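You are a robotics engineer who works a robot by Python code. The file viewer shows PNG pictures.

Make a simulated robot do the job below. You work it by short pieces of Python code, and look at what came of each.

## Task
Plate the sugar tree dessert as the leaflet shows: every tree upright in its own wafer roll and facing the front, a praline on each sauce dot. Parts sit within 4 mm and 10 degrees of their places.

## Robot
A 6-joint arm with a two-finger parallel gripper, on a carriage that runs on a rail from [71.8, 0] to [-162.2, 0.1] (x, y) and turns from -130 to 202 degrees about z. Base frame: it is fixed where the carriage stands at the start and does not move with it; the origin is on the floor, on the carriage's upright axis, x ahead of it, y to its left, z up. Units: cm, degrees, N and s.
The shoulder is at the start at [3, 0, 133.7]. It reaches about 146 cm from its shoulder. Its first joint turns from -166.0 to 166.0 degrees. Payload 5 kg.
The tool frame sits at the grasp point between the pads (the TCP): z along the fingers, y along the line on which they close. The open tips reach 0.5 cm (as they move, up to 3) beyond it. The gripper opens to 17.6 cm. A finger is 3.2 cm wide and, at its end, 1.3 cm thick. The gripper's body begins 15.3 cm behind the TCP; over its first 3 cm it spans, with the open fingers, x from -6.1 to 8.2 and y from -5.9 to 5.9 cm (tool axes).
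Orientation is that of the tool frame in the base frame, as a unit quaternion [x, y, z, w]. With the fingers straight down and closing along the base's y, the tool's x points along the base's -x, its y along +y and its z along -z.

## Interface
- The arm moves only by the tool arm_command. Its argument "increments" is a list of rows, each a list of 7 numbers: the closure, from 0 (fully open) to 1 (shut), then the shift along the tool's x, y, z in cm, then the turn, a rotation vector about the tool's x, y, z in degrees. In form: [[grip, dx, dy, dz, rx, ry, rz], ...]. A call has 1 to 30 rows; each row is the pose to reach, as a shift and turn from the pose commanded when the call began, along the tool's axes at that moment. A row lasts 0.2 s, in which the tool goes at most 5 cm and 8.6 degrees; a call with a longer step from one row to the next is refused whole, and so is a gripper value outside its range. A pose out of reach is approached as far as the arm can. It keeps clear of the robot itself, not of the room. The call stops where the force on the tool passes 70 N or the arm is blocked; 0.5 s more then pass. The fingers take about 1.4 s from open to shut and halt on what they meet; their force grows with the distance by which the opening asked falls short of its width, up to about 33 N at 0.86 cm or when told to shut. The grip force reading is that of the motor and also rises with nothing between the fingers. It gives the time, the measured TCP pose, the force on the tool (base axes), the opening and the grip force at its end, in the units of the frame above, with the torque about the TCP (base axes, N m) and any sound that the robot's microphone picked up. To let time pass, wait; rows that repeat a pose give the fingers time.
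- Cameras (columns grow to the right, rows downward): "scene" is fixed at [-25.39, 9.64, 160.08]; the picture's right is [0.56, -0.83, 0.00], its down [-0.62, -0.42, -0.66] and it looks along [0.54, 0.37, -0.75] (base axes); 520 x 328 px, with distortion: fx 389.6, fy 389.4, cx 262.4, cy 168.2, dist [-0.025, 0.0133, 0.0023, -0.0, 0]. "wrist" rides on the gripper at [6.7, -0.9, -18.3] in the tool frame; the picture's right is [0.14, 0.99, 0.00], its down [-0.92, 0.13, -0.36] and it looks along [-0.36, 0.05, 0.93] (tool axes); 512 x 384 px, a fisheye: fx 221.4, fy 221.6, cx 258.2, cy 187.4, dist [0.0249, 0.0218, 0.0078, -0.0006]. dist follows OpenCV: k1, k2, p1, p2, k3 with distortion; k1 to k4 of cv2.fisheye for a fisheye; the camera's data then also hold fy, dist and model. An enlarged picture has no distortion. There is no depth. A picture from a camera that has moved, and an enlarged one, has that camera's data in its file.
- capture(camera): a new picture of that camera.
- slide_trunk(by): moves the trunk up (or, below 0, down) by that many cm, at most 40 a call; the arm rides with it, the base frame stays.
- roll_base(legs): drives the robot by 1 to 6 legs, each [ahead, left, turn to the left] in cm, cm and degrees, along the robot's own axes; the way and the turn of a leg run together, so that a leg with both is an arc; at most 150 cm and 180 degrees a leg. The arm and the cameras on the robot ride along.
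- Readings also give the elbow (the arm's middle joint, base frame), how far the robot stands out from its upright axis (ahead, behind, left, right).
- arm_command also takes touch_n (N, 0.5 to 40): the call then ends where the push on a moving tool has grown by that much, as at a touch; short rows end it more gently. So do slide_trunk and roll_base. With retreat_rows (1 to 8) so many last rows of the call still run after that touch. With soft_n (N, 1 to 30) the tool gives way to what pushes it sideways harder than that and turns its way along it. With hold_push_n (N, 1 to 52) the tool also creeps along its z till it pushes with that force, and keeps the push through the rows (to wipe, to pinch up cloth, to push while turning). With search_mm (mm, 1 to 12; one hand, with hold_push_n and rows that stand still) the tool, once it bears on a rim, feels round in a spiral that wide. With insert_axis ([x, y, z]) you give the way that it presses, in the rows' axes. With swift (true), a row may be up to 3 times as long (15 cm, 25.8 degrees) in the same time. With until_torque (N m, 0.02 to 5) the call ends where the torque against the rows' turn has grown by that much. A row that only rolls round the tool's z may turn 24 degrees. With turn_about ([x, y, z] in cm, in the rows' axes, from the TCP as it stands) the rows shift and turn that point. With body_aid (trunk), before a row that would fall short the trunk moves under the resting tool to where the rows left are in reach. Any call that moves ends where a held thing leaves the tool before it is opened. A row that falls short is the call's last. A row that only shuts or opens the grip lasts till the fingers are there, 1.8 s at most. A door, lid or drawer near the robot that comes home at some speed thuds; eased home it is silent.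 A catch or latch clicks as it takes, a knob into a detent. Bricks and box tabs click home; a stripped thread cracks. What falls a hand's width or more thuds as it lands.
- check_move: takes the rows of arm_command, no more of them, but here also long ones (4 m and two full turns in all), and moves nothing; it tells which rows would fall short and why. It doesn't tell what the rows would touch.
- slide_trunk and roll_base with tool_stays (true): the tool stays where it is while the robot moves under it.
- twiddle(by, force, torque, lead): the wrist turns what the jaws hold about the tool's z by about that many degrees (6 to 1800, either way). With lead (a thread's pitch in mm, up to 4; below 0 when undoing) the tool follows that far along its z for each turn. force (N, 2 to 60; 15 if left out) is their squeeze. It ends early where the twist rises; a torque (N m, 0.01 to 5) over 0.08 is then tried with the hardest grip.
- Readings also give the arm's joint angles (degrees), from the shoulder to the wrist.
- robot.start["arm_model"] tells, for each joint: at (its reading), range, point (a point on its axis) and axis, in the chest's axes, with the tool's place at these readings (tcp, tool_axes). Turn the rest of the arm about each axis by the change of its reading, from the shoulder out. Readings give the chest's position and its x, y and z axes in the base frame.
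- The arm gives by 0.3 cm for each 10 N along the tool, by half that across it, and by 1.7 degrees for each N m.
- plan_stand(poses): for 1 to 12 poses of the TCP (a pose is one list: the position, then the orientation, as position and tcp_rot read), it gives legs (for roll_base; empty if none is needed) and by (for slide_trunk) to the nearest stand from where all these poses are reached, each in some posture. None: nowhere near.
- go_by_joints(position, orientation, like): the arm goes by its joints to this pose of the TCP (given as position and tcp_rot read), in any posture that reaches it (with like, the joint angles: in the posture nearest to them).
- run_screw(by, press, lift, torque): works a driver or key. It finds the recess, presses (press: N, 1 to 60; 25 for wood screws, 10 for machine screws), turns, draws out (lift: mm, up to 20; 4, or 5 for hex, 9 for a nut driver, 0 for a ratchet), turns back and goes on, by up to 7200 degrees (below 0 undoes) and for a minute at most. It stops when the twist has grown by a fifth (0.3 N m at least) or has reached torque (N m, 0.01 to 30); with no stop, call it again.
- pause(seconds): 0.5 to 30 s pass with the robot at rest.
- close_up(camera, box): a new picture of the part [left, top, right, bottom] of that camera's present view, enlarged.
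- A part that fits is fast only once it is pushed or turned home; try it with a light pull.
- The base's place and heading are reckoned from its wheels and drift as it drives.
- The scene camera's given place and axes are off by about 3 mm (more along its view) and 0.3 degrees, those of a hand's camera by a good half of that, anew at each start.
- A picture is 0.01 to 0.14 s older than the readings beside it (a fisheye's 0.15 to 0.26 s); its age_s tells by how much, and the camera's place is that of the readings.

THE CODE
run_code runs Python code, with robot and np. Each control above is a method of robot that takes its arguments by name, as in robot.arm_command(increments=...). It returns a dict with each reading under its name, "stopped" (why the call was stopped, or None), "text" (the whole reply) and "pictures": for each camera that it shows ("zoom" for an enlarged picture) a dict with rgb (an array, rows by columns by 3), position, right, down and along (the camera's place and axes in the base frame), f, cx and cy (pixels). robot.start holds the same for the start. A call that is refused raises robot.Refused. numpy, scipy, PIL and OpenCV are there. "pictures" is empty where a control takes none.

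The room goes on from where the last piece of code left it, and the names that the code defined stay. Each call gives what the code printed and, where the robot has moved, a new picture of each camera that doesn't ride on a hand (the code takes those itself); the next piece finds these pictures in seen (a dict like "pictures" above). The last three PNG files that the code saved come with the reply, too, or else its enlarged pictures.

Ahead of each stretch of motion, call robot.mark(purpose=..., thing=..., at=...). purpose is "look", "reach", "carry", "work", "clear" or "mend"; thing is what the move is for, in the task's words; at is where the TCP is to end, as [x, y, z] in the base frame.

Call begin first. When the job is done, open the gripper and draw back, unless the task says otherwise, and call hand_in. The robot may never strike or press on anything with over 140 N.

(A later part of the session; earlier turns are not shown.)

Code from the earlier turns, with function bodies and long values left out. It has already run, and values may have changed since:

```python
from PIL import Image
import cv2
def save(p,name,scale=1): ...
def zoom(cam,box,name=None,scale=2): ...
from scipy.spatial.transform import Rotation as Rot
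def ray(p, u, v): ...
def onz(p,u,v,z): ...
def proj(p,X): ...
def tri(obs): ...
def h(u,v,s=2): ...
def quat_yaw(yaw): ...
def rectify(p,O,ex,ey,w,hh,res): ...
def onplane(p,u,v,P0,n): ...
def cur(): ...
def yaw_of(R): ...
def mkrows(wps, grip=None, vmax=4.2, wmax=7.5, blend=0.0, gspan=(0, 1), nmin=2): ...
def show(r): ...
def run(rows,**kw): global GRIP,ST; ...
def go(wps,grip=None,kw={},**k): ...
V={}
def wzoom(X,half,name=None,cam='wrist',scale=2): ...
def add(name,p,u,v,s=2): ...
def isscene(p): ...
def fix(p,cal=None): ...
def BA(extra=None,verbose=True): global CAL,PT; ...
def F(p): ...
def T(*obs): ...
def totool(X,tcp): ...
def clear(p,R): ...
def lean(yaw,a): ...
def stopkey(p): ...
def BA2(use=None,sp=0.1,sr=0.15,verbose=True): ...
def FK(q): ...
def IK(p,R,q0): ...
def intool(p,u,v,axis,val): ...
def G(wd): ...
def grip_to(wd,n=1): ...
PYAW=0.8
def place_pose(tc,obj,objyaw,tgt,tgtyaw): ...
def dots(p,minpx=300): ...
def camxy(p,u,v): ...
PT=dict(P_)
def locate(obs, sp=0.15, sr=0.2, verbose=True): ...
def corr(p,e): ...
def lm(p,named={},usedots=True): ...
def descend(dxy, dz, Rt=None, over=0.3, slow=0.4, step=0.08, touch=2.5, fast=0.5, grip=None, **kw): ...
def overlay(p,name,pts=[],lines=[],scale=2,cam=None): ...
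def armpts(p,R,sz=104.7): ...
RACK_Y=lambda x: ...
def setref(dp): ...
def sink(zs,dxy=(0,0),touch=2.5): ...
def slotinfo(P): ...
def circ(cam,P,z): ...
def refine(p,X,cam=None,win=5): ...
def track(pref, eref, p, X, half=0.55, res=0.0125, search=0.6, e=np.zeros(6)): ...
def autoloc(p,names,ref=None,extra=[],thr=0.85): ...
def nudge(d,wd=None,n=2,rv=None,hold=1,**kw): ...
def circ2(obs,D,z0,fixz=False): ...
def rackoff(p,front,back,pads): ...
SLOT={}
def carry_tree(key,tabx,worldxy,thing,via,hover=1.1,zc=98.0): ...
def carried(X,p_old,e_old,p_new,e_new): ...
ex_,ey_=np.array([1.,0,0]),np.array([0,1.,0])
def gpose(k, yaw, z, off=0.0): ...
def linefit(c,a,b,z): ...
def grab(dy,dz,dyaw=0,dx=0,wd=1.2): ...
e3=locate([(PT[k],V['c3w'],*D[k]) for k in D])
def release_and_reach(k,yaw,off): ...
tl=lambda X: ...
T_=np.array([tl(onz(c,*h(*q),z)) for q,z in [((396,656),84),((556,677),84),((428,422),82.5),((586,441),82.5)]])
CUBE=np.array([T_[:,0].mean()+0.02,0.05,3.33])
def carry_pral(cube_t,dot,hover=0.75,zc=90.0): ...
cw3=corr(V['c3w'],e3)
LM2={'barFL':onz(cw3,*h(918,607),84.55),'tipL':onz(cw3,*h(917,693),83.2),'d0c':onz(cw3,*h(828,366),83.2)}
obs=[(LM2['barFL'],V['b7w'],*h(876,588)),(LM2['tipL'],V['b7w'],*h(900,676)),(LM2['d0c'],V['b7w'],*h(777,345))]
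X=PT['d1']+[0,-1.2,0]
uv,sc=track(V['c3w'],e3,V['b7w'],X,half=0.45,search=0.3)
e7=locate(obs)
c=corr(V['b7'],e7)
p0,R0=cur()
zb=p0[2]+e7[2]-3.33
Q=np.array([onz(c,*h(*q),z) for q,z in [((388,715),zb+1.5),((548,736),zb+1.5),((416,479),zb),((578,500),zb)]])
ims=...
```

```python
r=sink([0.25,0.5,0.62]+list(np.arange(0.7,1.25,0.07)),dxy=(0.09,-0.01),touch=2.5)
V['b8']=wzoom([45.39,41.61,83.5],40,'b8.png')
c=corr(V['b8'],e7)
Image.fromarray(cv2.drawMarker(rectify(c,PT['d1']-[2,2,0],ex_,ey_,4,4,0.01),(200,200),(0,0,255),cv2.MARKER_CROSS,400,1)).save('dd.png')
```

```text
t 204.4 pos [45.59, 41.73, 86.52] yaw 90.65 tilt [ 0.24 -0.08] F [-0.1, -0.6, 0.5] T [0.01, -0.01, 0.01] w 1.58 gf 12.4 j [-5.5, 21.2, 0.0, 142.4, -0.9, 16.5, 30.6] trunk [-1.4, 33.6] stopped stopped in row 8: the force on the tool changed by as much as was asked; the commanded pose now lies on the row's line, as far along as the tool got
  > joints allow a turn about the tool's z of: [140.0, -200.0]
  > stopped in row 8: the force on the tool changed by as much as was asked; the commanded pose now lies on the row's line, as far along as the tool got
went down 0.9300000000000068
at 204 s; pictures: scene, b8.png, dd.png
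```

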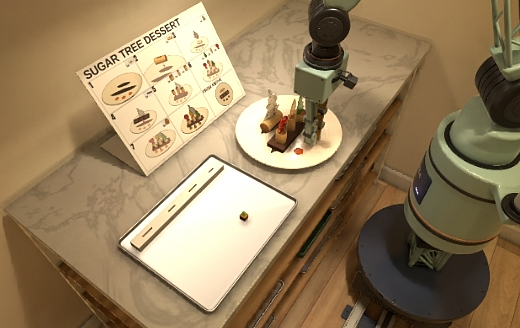

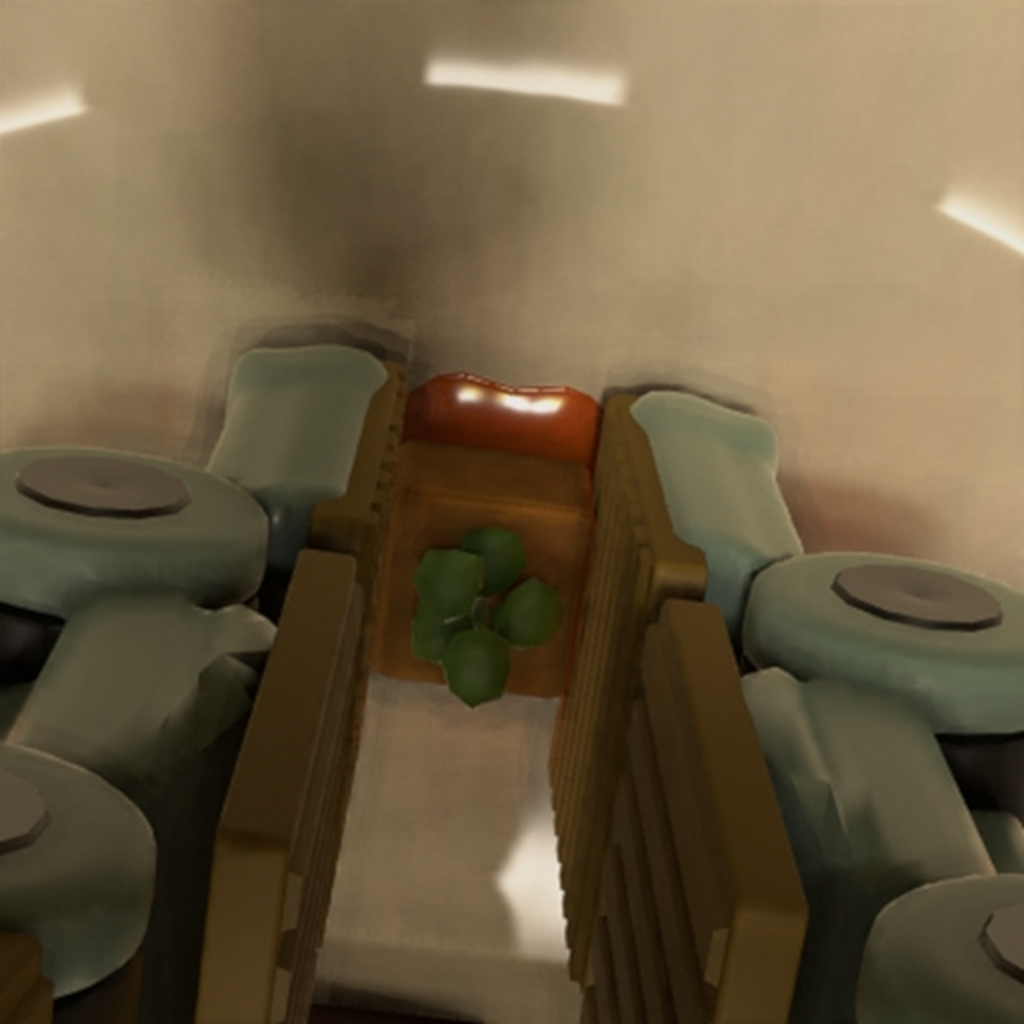

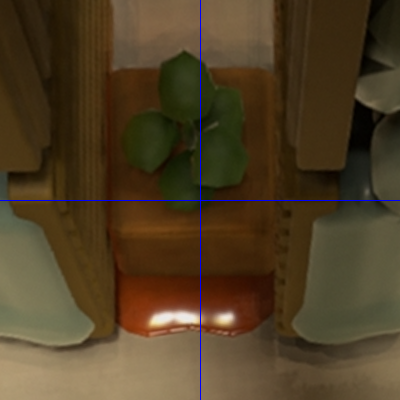

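```python
release_and_reach('A',90,0.0)
V['rel_b']=V['rel']
V['a5']=wzoom([14.68,42.48,83.5],40,'a5.png')
V['a5_s']=wzoom([47,45,85],45,'a5s.png',cam='scene')
```

```text
t 205.1 pos [45.6, 41.73, 86.52] yaw 90.65 tilt [ 0.24 -0.08] F [-0.1, 0.2, 0.6] T [-0.02, 0.0, -0.01] w 2.52 gf 0.0 j [-5.5, 21.2, 0.0, 142.4, -0.9, 16.6, 30.6] trunk [-1.4, 33.6] stopped None
  > mean force: [-0.05, 0.22, 0.41]
  > joints allow a turn about the tool's z of: [140.0, -200.0]
[[45.6 41.7 87.7 90.6]
 [45.5 41.6 90.2 90.6]
 [42.2 41.3 91.  90.6]
 [38.6 41.1 91.  90.6]
 [35.1 41.3 90.9 90.5]
 [31.5 41.5 90.9 90.4]
 [27.9 41.8 90.8 90.3]
 [24.3 42.  90.7 90.2]
 [20.7 42.2 90.7 90.1]
 [17.2 42.5 90.6 90. ]
 [15.2 42.5 89.4 90. ]
 [14.7 42.5 88.3 90. ]]
every row is in reach
t 208.0 pos [14.72, 42.44, 88.39] yaw 90.16 tilt [0.24 0.08] F [0.2, -0.3, -0.9] T [0.02, 0.03, -0.02] w 2.52 gf 0.1 j [-28.6, 30.6, 0.0, 115.7, -0.4, 33.8, 53.7] trunk [-1.4, 33.6] stopped None
  > joints allow a turn about the tool's z of: [120.0, -220.0]
at 208 s; pictures: scene, rel.png, a5.png, a5s.png
```

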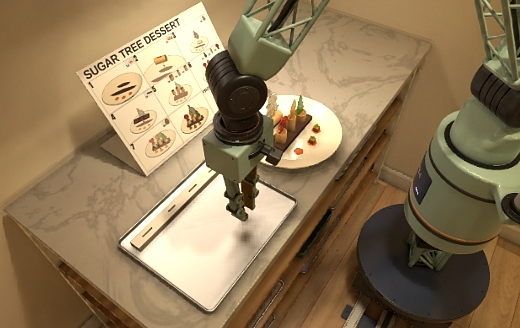

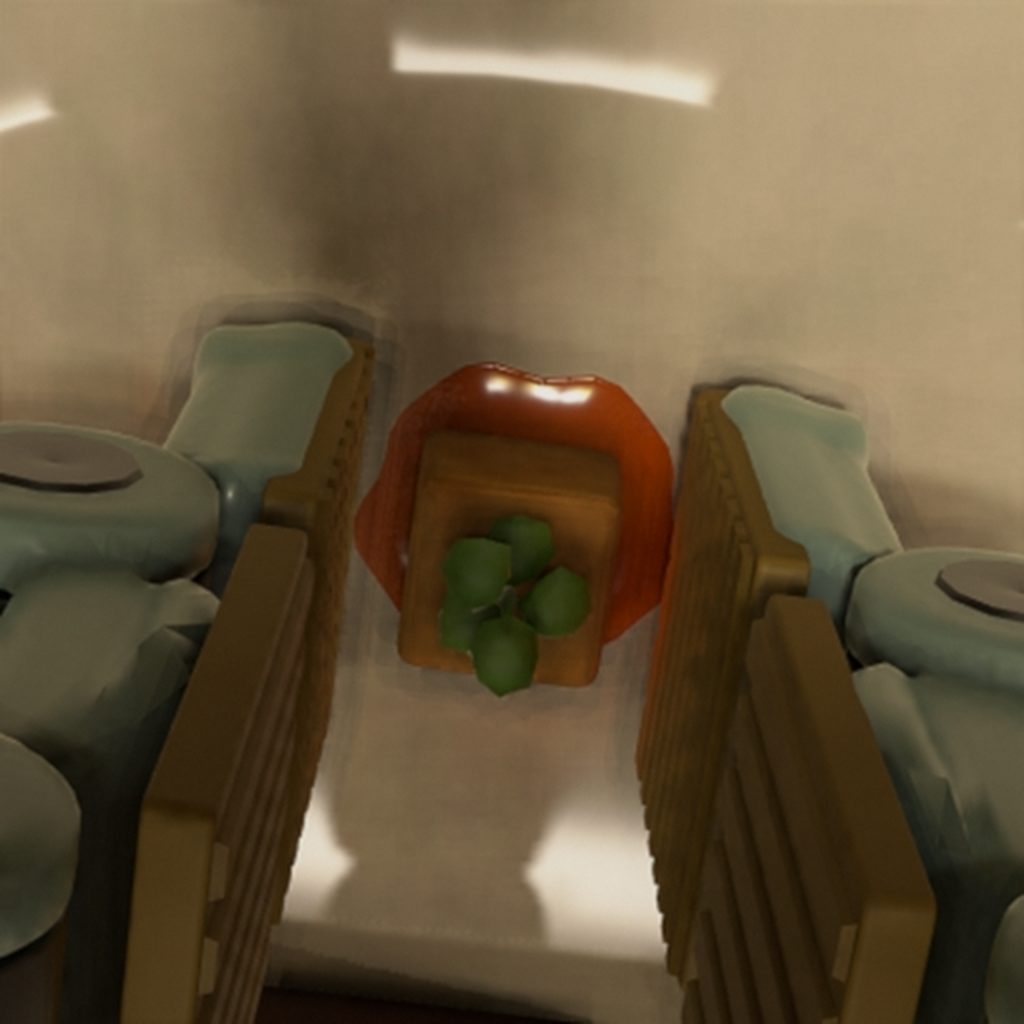

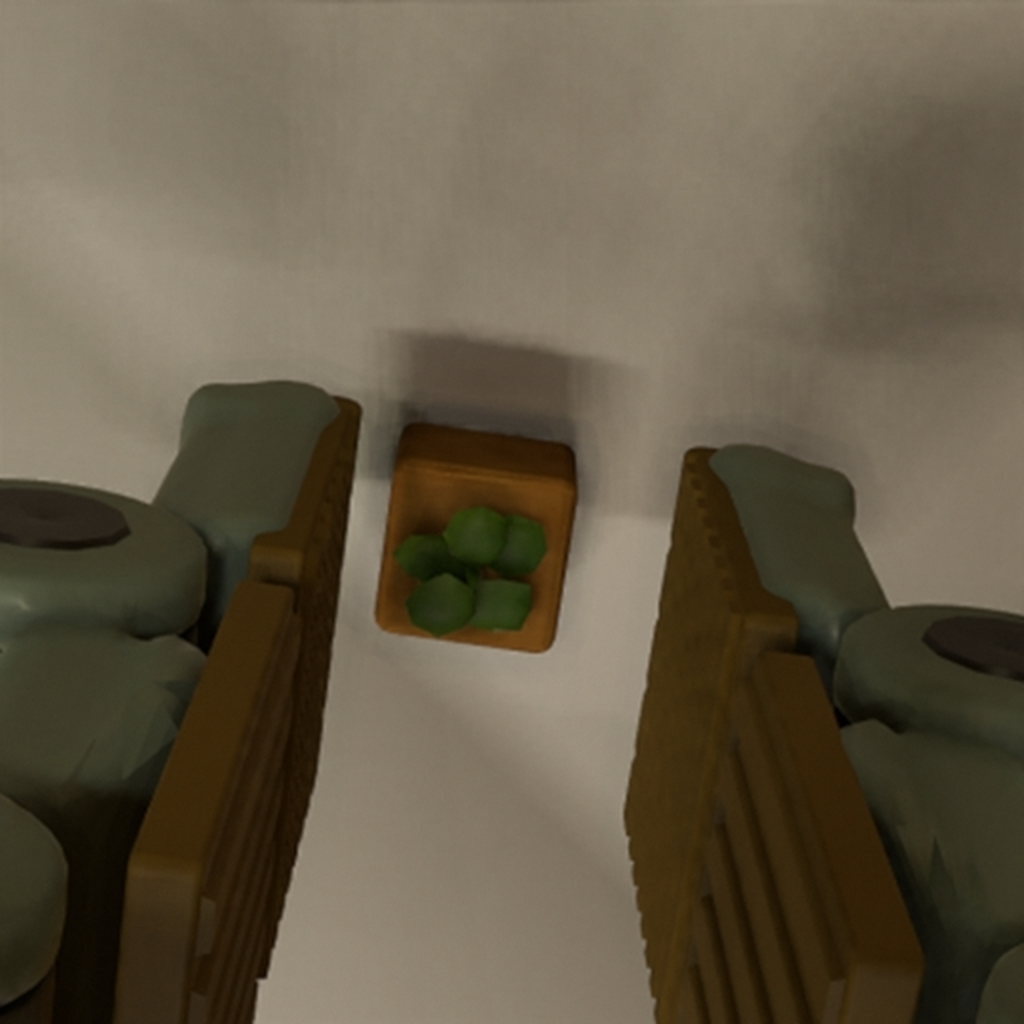

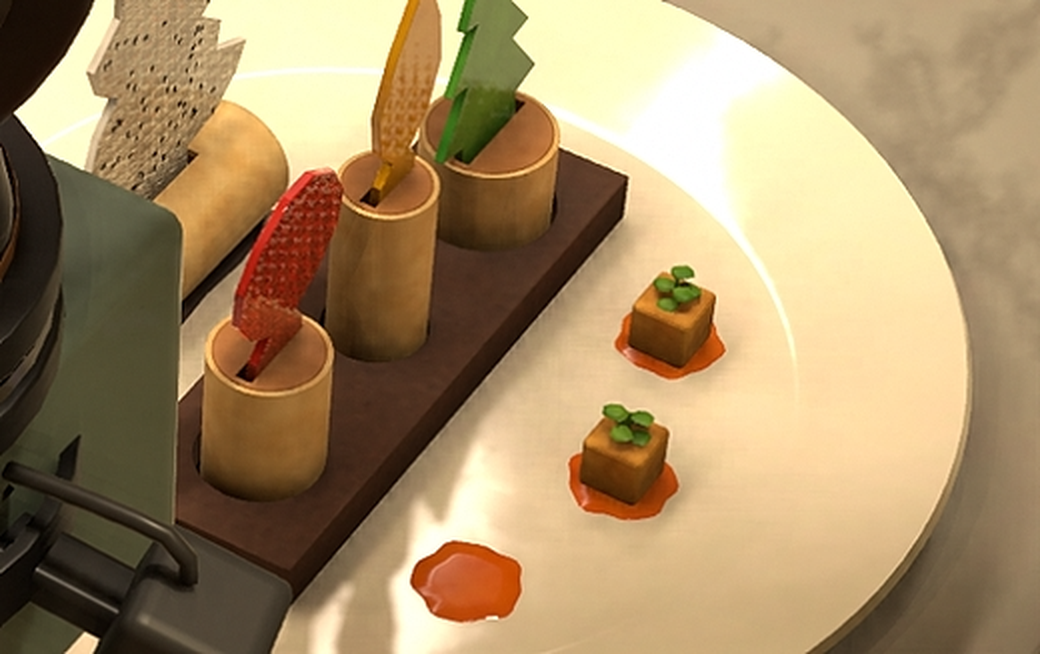

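```python
c=F(V['a5']); p0,R0=cur(); tl=lambda X: R0.inv().apply(X-p0)
Ls=[linefit(c,(394,474),(376,615),84.0),linefit(c,(577,495),(555,638),84.0),linefit(c,(388,633),(540,652),84.0),linefit(c,(416,423),(562,443),82.5)]
yw=np.mean([Ls[0][2],Ls[1][2],Ls[2][2]%360-90,Ls[3][2]%360-90]); print([l[2] for l in Ls],yw)
S_=np.array([tl(onz(c,*h(*q),84)) for q in [(394,474),(376,615),(577,495),(555,638)]]); print(S_)
Pd=np.array([tl(onz(c,*h(*q),p0[2]-2.9)) for q in [(361,406),(685,454),(624,815),(318,776)]]); print(Pd)
dy=S_[:,1].mean()-Pd[:,1].mean(); print(dy)
assert abs(dy)<0.35 and abs(yw-90)<4
r=grab(dy,2.5,dyaw=yw-yaw_of(R0))
V['a6']=wzoom([14.68,42.48,83.5],40,'a6.png')
```

```text
[np.float64(90.30533949301069), np.float64(90.27769730605266), np.float64(-179.2079896411783), np.float64(-179.71084381516158)] 90.41605083568086
[[ 0.65 -0.92  4.39]
 [-0.64 -0.92  4.39]
 [ 0.68  0.66  4.39]
 [-0.63  0.66  4.39]]
[[ 1.59 -1.24  2.9 ]
 [ 1.56  1.36  2.89]
 [-1.59  1.37  2.9 ]
 [-1.6  -1.21  2.91]]
-0.198694995629092
t 209.6 pos [14.78, 42.41, 85.74] yaw 90.16 tilt [0.16 0.16] F [0.0, 0.5, 0.0] T [-0.02, -0.01, -0.03] w 2.52 gf 0.0 j [-28.5, 32.4, 0.0, 116.8, -0.2, 30.8, 53.4] trunk [-1.4, 33.6] stopped None
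  > joints allow a turn about the tool's z of: [120.0, -220.0]
t 210.6 pos [14.79, 42.41, 85.79] yaw 90.40 tilt [0.08 0.08] F [-0.1, 0.1, -0.7] T [0.01, 0.0, 0.02] w 1.59 gf 12.4 j [-28.5, 32.4, 0.0, 116.8, -0.2, 30.8, 53.1] trunk [-1.4, 33.6] stopped None
  > mean force: [0.15, -0.25, -0.07]
  > joints allow a turn about the tool's z of: [120.0, -220.0]
at 211 s; pictures: scene, a6.png
```

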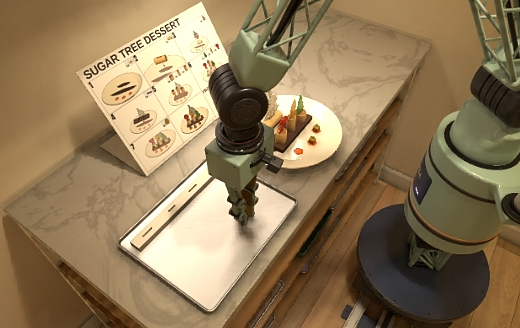

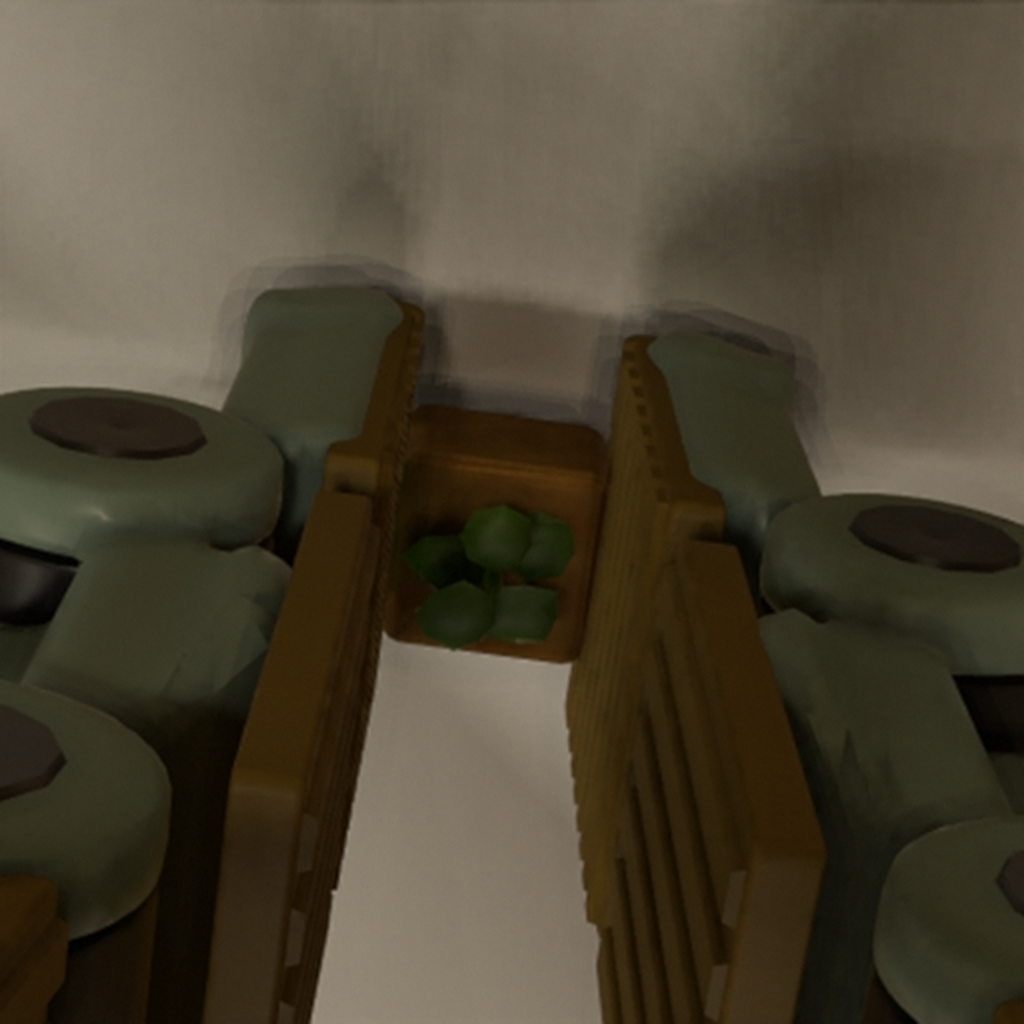

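```python
p0,R0=cur(); c=F(V['a6']); tl=lambda X: R0.inv().apply(X-p0)
T_=np.array([tl(onz(c,*h(*q),z)) for q,z in [((398,640),84),((560,662),84),((430,405),82.5),((588,426),82.5)]]); print(T_)
CUBE=np.array([T_[:,0].mean()+0.02,0.05,3.3]); print(CUBE)
carry_pral(CUBE,'d0')
V['a7']=wzoom([40.39,42.92,83.5],40,'a7.png')
V['a7w']=wzoom([42,45,85],85,'a7w.png')
```

```text
[[-0.76 -0.55  1.79]
 [-0.77  0.72  1.79]
 [ 0.71 -0.54  3.29]
 [ 0.72  0.75  3.29]]
[-0.01  0.05  3.3 ]
[[14.8 42.4 86.9 90.4]
 [15.2 42.4 89.2 90.4]
 [18.4 42.5 89.8 90.5]
 [21.8 42.5 89.9 90.6]
 [25.1 42.6 90.  90.6]
 [28.5 42.7 90.1 90.7]
 [31.8 42.7 90.2 90.8]
 [35.2 42.8 90.  90.8]
 [38.5 42.9 89.7 90.8]
 [40.3 42.9 88.3 90.8]
 [40.4 42.9 87.2 90.8]]
t 213.4 pos [40.58, 42.96, 87.27] yaw 91.13 tilt [0.08 0.08] F [-0.3, -0.1, 0.0] T [0.02, 0.03, 0.02] w 1.59 gf 12.6 j [-9.8, 22.1, 0.0, 138.0, -0.6, 19.8, 34.2] trunk [-1.4, 33.6] stopped None
  > mean force: [-0.02, 0.65, -0.28]
  > joints allow a turn about the tool's z of: [140.0, -200.0]
at 213 s; pictures: scene, a7.png, a7w.png
```

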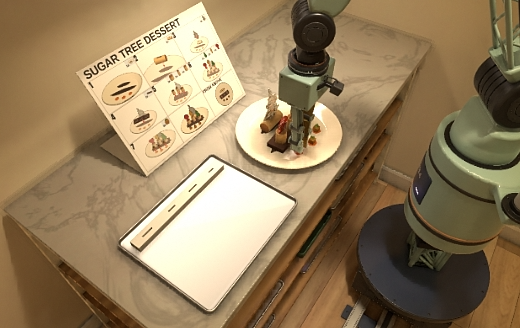

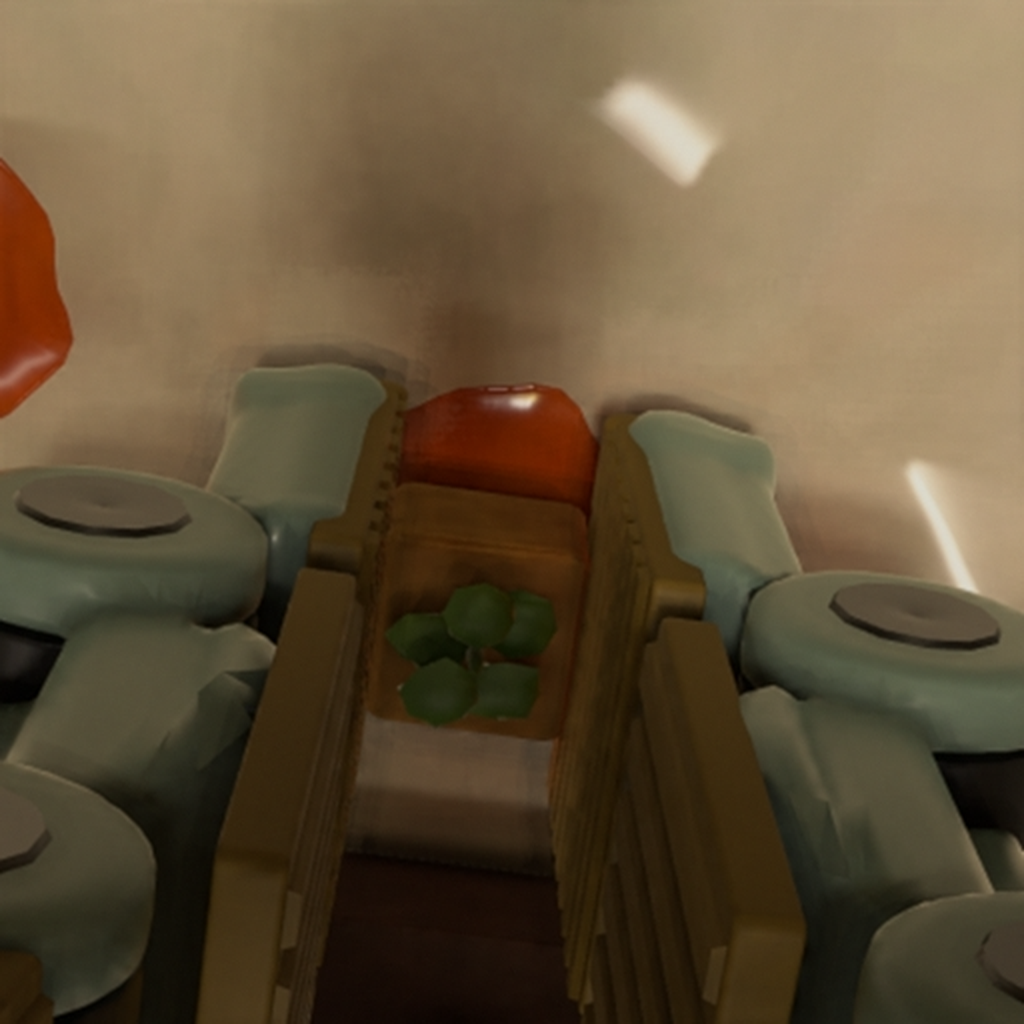

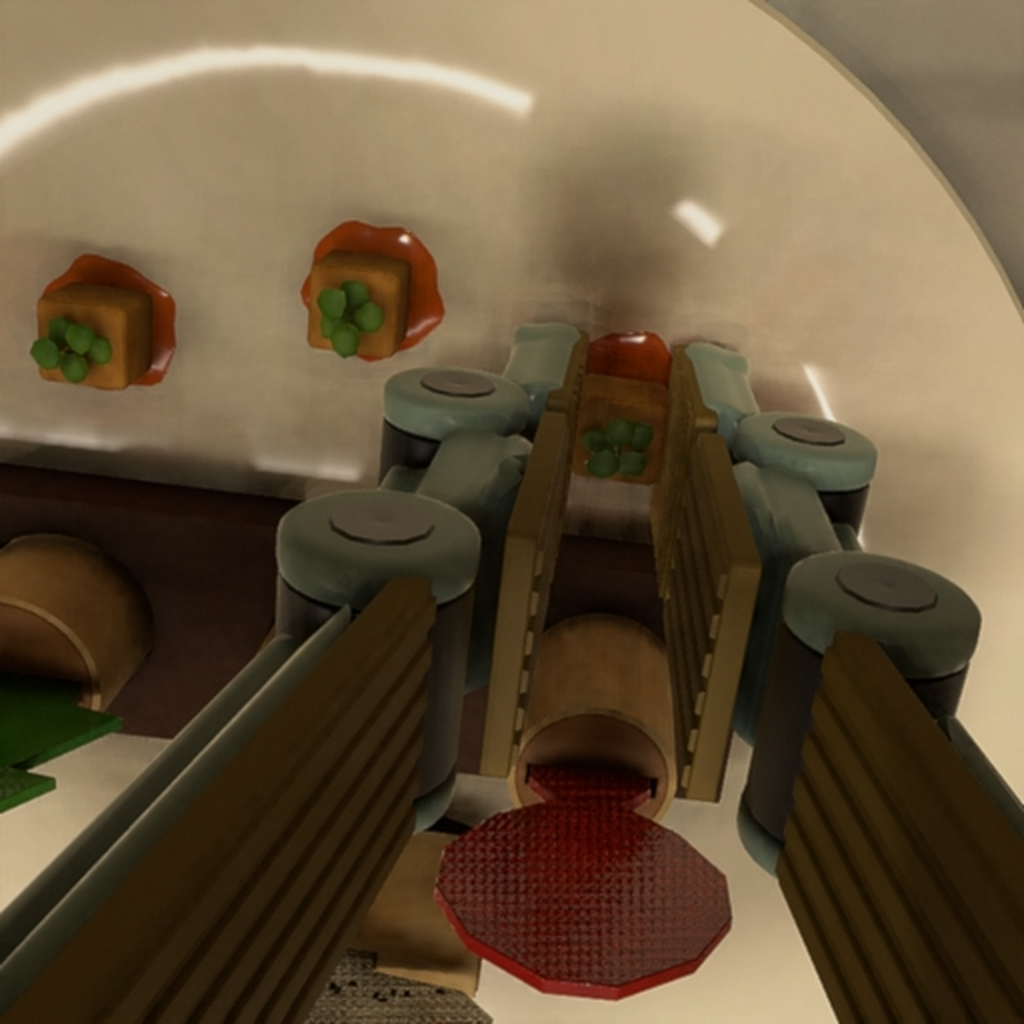

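```python
obs=[(onz(cw3,*h(629,339),83.2),V['a7w'],*h(444,312)),(onz(cw3,*h(556,263),83.2),V['a7w'],*h(357,221)),(onz(cw3,*h(826,365),83.2),V['a7w'],*h(653,333))]
e8=locate(obs)
c=corr(V['a7'],e8); p0,R0=cur(); zb=p0[2]+e8[2]-3.3; print(zb)
Q=np.array([onz(c,*h(*q),z) for q,z in [((381,718),zb+1.5),((543,740),zb+1.5),((411,483),zb),((572,503),zb)]]); print(Q,Q.mean(0),PT['d0'])
cw=corr(V['a7w'],e8)
ims=[rectify(c,PT['d0']-[2,2,0],ex_,ey_,4,4,0.01),rectify(cw3,PT['d0']-[2,2,0],ex_,ey_,4,4,0.01),rectify(cw,PT['d1']-[2,2,0],ex_,ey_,4,4,0.01),rectify(cw,PT['d2']-[2,2,0],ex_,ey_,4,4,0.01)]
for im in ims: cv2.drawMarker(im,(200,200),(0,0,255),cv2.MARKER_CROSS,400,1)
Image.fromarray(np.concatenate(ims,1)).save('dd.png')
```

```text
locate [-0.08 -0.03  0.13 -0.02  0.03  0.09] res mm [1.62 0.24 0.08]
84.09907532927059
[[41.04 43.78 85.6 ]
 [39.75 43.75 85.6 ]
 [41.07 42.29 84.1 ]
 [39.75 42.25 84.1 ]] [40.4  43.02 84.85] [40.39 42.92 83.21]
at 213 s; pictures: dd.png
```

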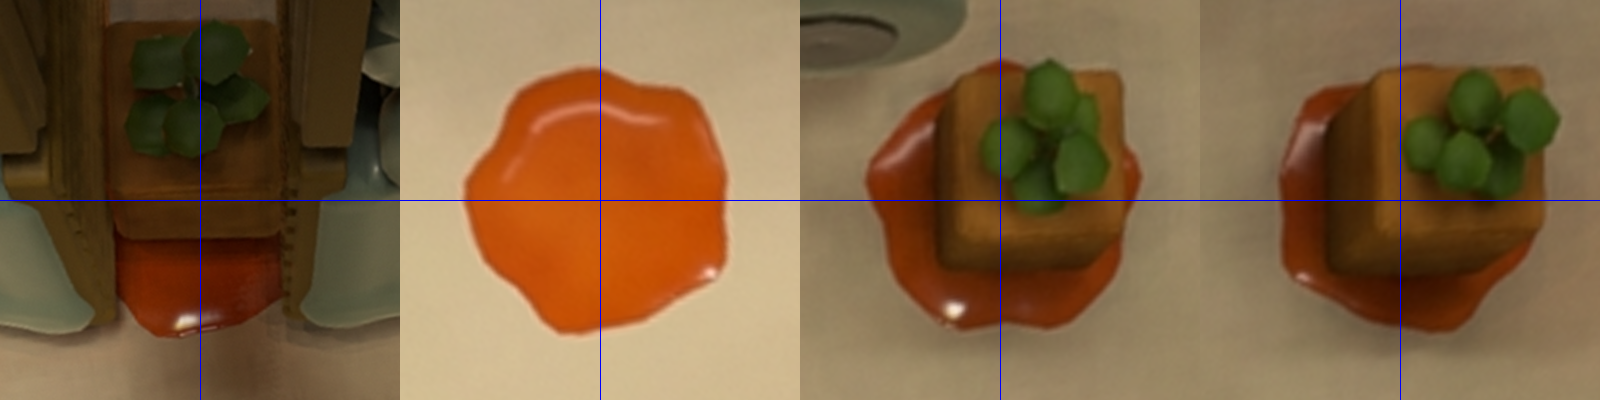

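```python
r=sink([0.25,0.5,0.62]+list(np.arange(0.7,1.25,0.07)),dxy=(-0.03,-0.11),touch=2.5)
V['a8']=wzoom([40.39,42.92,83.5],40,'a8.png')
c=corr(V['a8'],e8)
Image.fromarray(cv2.drawMarker(rectify(c,PT['d0']-[2,2,0],ex_,ey_,4,4,0.01),(200,200),(0,0,255),cv2.MARKER_CROSS,400,1)).save('dd.png')
```

```text
t 215.2 pos [40.52, 42.85, 86.57] yaw 91.13 tilt [0.08 0.08] F [0.3, -0.8, 0.7] T [-0.01, -0.03, -0.01] w 1.59 gf 12.3 j [-9.9, 22.8, 0.0, 138.3, -0.4, 18.7, 34.2] trunk [-1.4, 33.6] stopped stopped in row 7: the force on the tool changed by as much as was asked; the commanded pose now lies on the row's line, as far along as the tool got
  > joints allow a turn about the tool's z of: [140.0, -200.0]
  > stopped in row 7: the force on the tool changed by as much as was asked; the commanded pose now lies on the row's line, as far along as the tool got
went down 0.7000000000000028
at 215 s; pictures: scene, a8.png, dd.png
```

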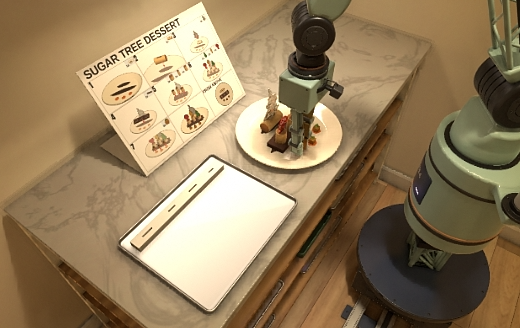

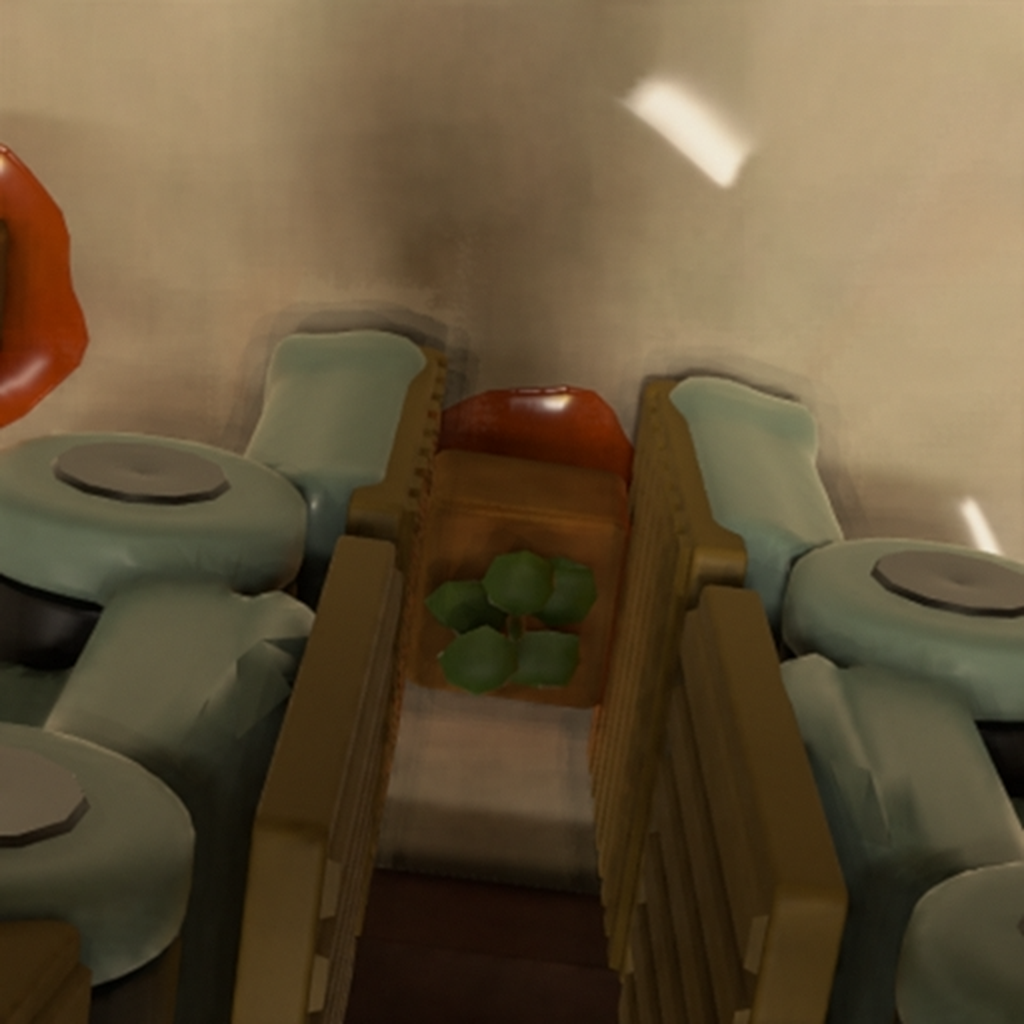

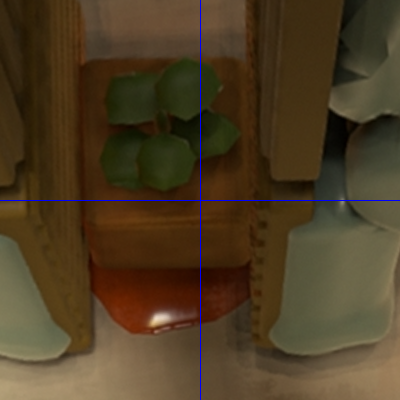

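```python
p0,R0=cur()
end=[44.5,38.5,106.0]
robot.mark(purpose='clear',thing='praline',at=end)
run([[G(wd),0,0,0,0,0,0] for wd in (1.8,2.5)])
p0,R0=cur()
rows=mkrows([(p0+[0,-0.1,5.0],R0),(end,R0)],grip=0.0,blend=1.6,vmax=2.6,gspan=(0.35,1))
P=np.array([np.r_[p0+R0.apply(r_[1:4]),r_[0]] for r_ in rows]); print(np.round(P,2))
t=robot.check_move(increments=rows)['text']; assert 'every row is in reach' in t, t
run(rows+[rows[-1]]*2)
V['f_w']=wzoom([45.3,47.5,86],62,'fw.png')
V['f_s']=wzoom([45.3,49,88],58,'fs.png',cam='scene')
```

```text
t 215.9 pos [40.52, 42.85, 86.57] yaw 91.13 tilt [0.08 0.08] F [-0.7, 1.0, -0.1] T [-0.01, 0.01, -0.03] w 2.54 gf 0.0 j [-9.9, 22.8, 0.0, 138.3, -0.4, 18.7, 34.2] trunk [-1.4, 33.6] stopped None
  > mean force: [-0.03, -0.3, 0.03]
  > joints allow a turn about the tool's z of: [140.0, -200.0]
[[ 40.52  42.83  87.41   0.86]
 [ 40.52  42.8   89.19   0.86]
 [ 40.65  42.62  91.72   0.86]
 [ 41.22  42.    94.12   0.79]
 [ 41.88  41.3   96.48   0.66]
 [ 42.53  40.61  98.84   0.53]
 [ 43.18  39.91 101.21   0.4 ]
 [ 43.83  39.22 103.57   0.26]
 [ 44.29  38.73 105.22   0.13]
 [ 44.5   38.5  106.     0.  ]]
t 218.4 pos [44.34, 38.33, 105.84] yaw 90.81 tilt [-0.09  0.57] F [0.4, -0.2, 0.2] T [-0.02, 0.01, -0.01] w 17.57 gf 0.0 j [-9.0, 1.7, 0.0, 133.8, -0.3, 44.1, 33.4] trunk [-1.4, 33.6] stopped None
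  > mean force: [0.67, 0.15, 0.4]
  > joints allow a turn about the tool's z of: [140.0, -200.0]
at 218 s; pictures: scene, fw.png, fs.png
```

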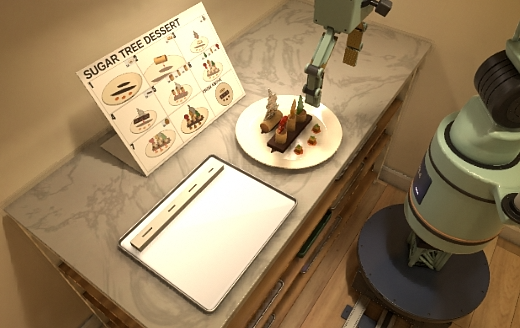

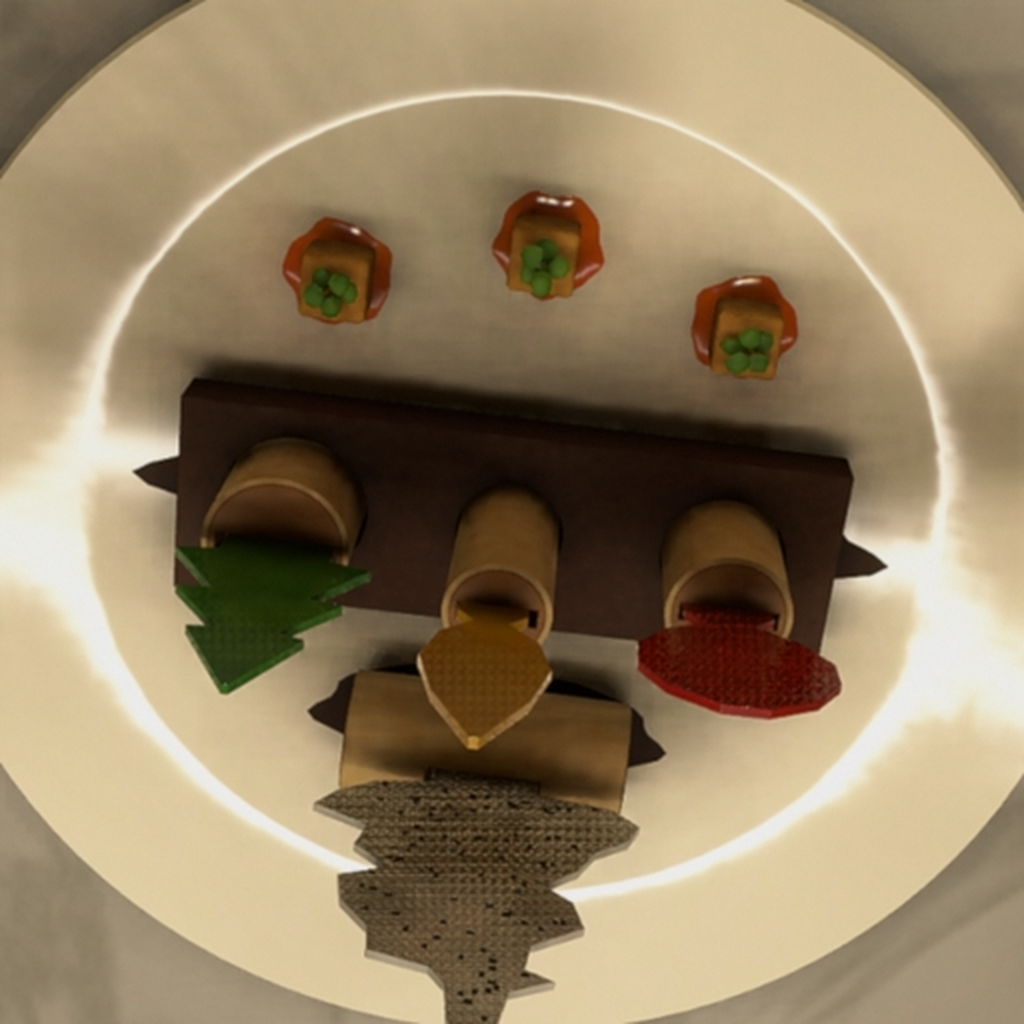

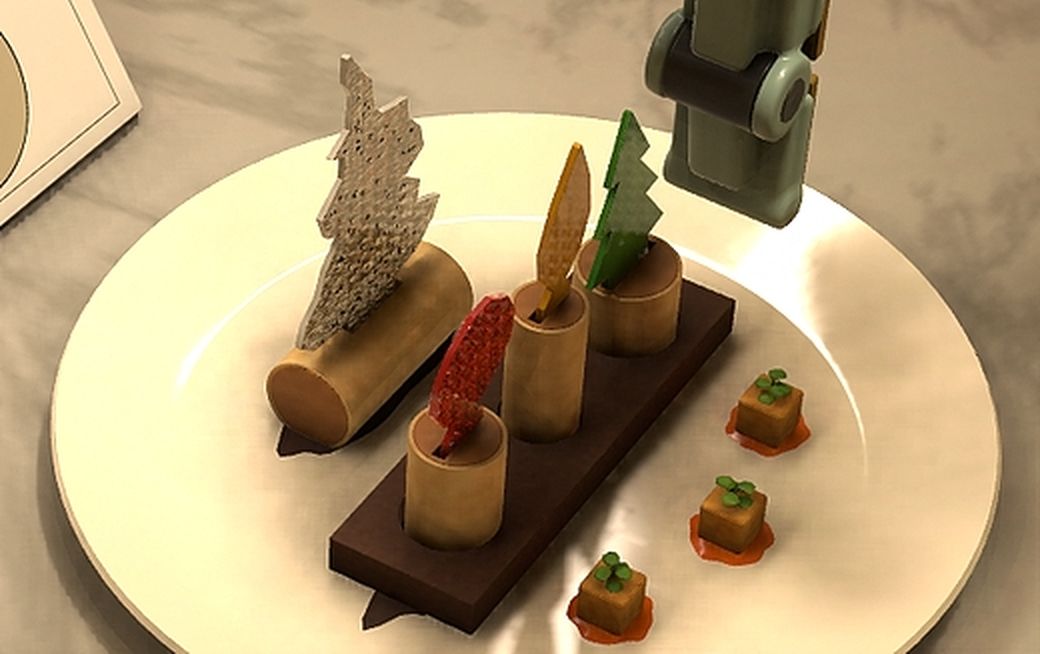

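```python
V['f_w2']=wzoom([45.3,50,91],62,'fw2.png')
W=F(V['f_w']); S=F(V['f_s'])
def tri2(a,pa,b,pb):
    o1=np.array(a['position']);d1=ray(a,*h(*pa));o2=np.array(b['position']);d2=ray(b,*h(*pb))
    t=np.linalg.lstsq(np.stack([d1,-d2],1),o2-o1,rcond=None)[0]; A=o1+t[0]*d1;B=o2+t[1]*d2
    return (A+B)/2,np.linalg.norm(A-B)
print('green tip',tri2(W,(225,689),S,(627,111)))
print('orange tip',tri2(W,(473,743),S,(577,144)))
print('bar FL',tri2(W,(853,478),S,(473,606)),'bar FR',tri2(W,(183,396),S,(735,300)))
print('red top',tri2(W,(768,714),S,(490,296)), tri2(W,(724,708),S,(504,294)))
print(SLOT)
L=zoom('scene',[150,25,250,125*0+88],'l1.png'); L2=zoom('scene',[130,75,250,160],'l2.png')
```

```text
green tip (array([50.74, 49.36, 92.79]), np.float64(0.1257612714784723))
orange tip (array([45.54, 48.22, 95.48]), np.float64(0.08523404441132246))
bar FL (array([37.23, 45.96, 84.4 ]), np.float64(0.085907577034021)) bar FR (array([53.7 , 46.29, 84.52]), np.float64(0.10159539384377368))
red top (array([39.86, 47.55, 94.03]), np.float64(0.09524135020505844)) (array([40.68, 47.67, 93.56]), np.float64(0.14370425420036254))
{'fat': (array([50.83, 48.86, 86.85]), np.float64(0.016901860079356106), np.float64(2.8344536159414715)), 'thin': (array([45.4 , 48.67, 89.15]), np.float64(0.46839566184889014), np.float64(1.87026945243624)), 'med': (array([40.03, 48.5 , 87.97]), np.float64(1.4751018008568468), np.float64(2.3307724041613347))}
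at 218 s; pictures: fw2.png, l1.png, l2.png
```

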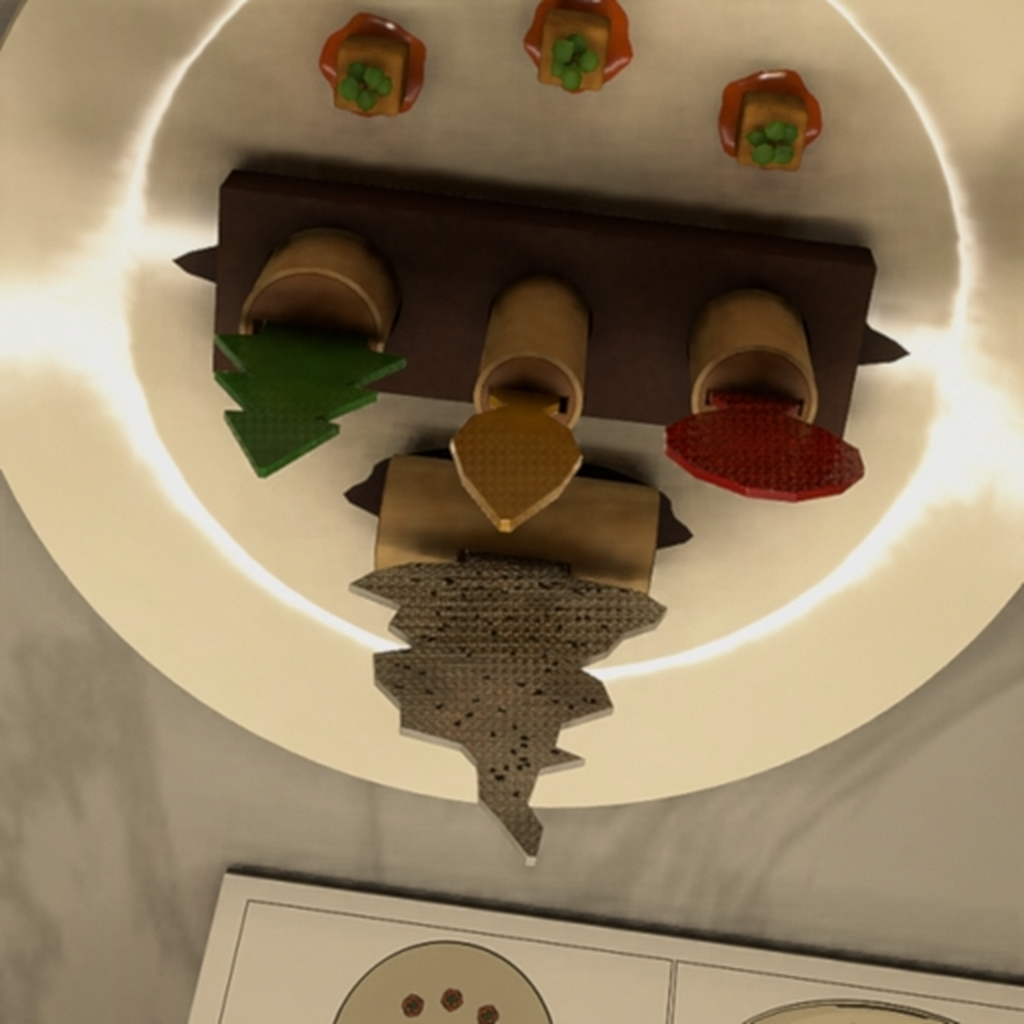

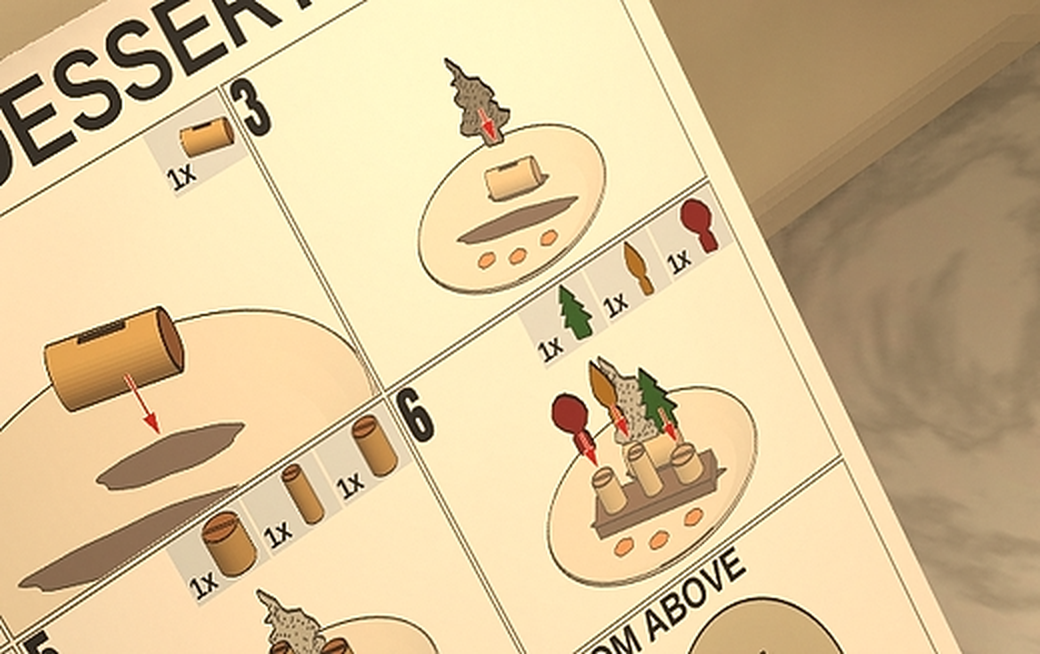

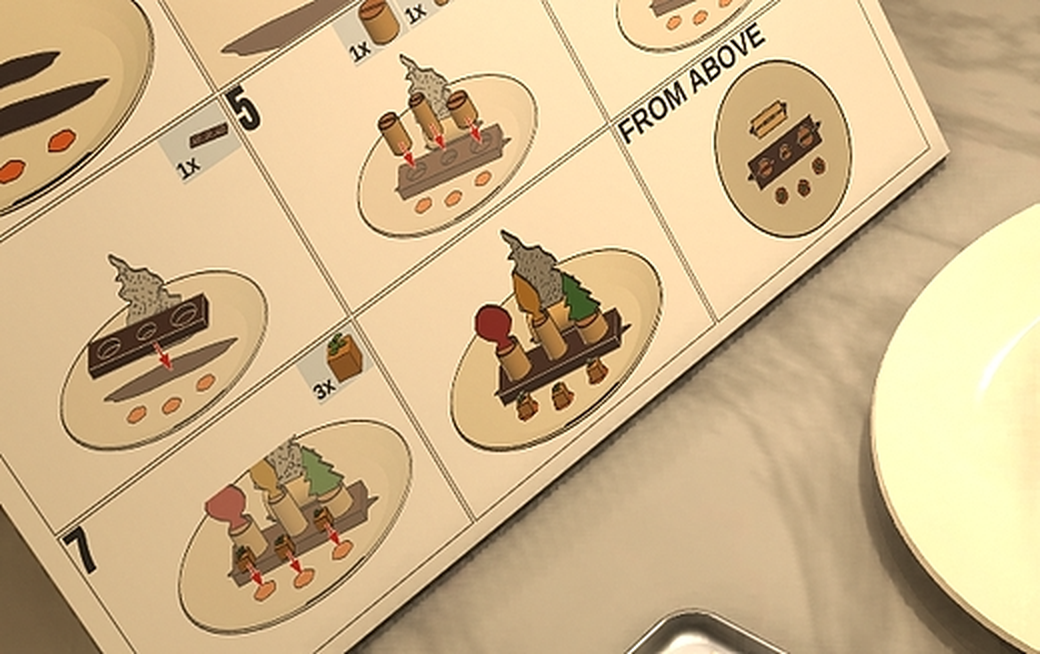

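```python
V['f_rw']=wzoom([40.1,48.2,90.5],22,'frw.png')
V['f_rs']=wzoom([40.1,48.2,89.5],24,'frs.png',cam='scene')
```

```text
at 218 s; pictures: frw.png, frs.png
```

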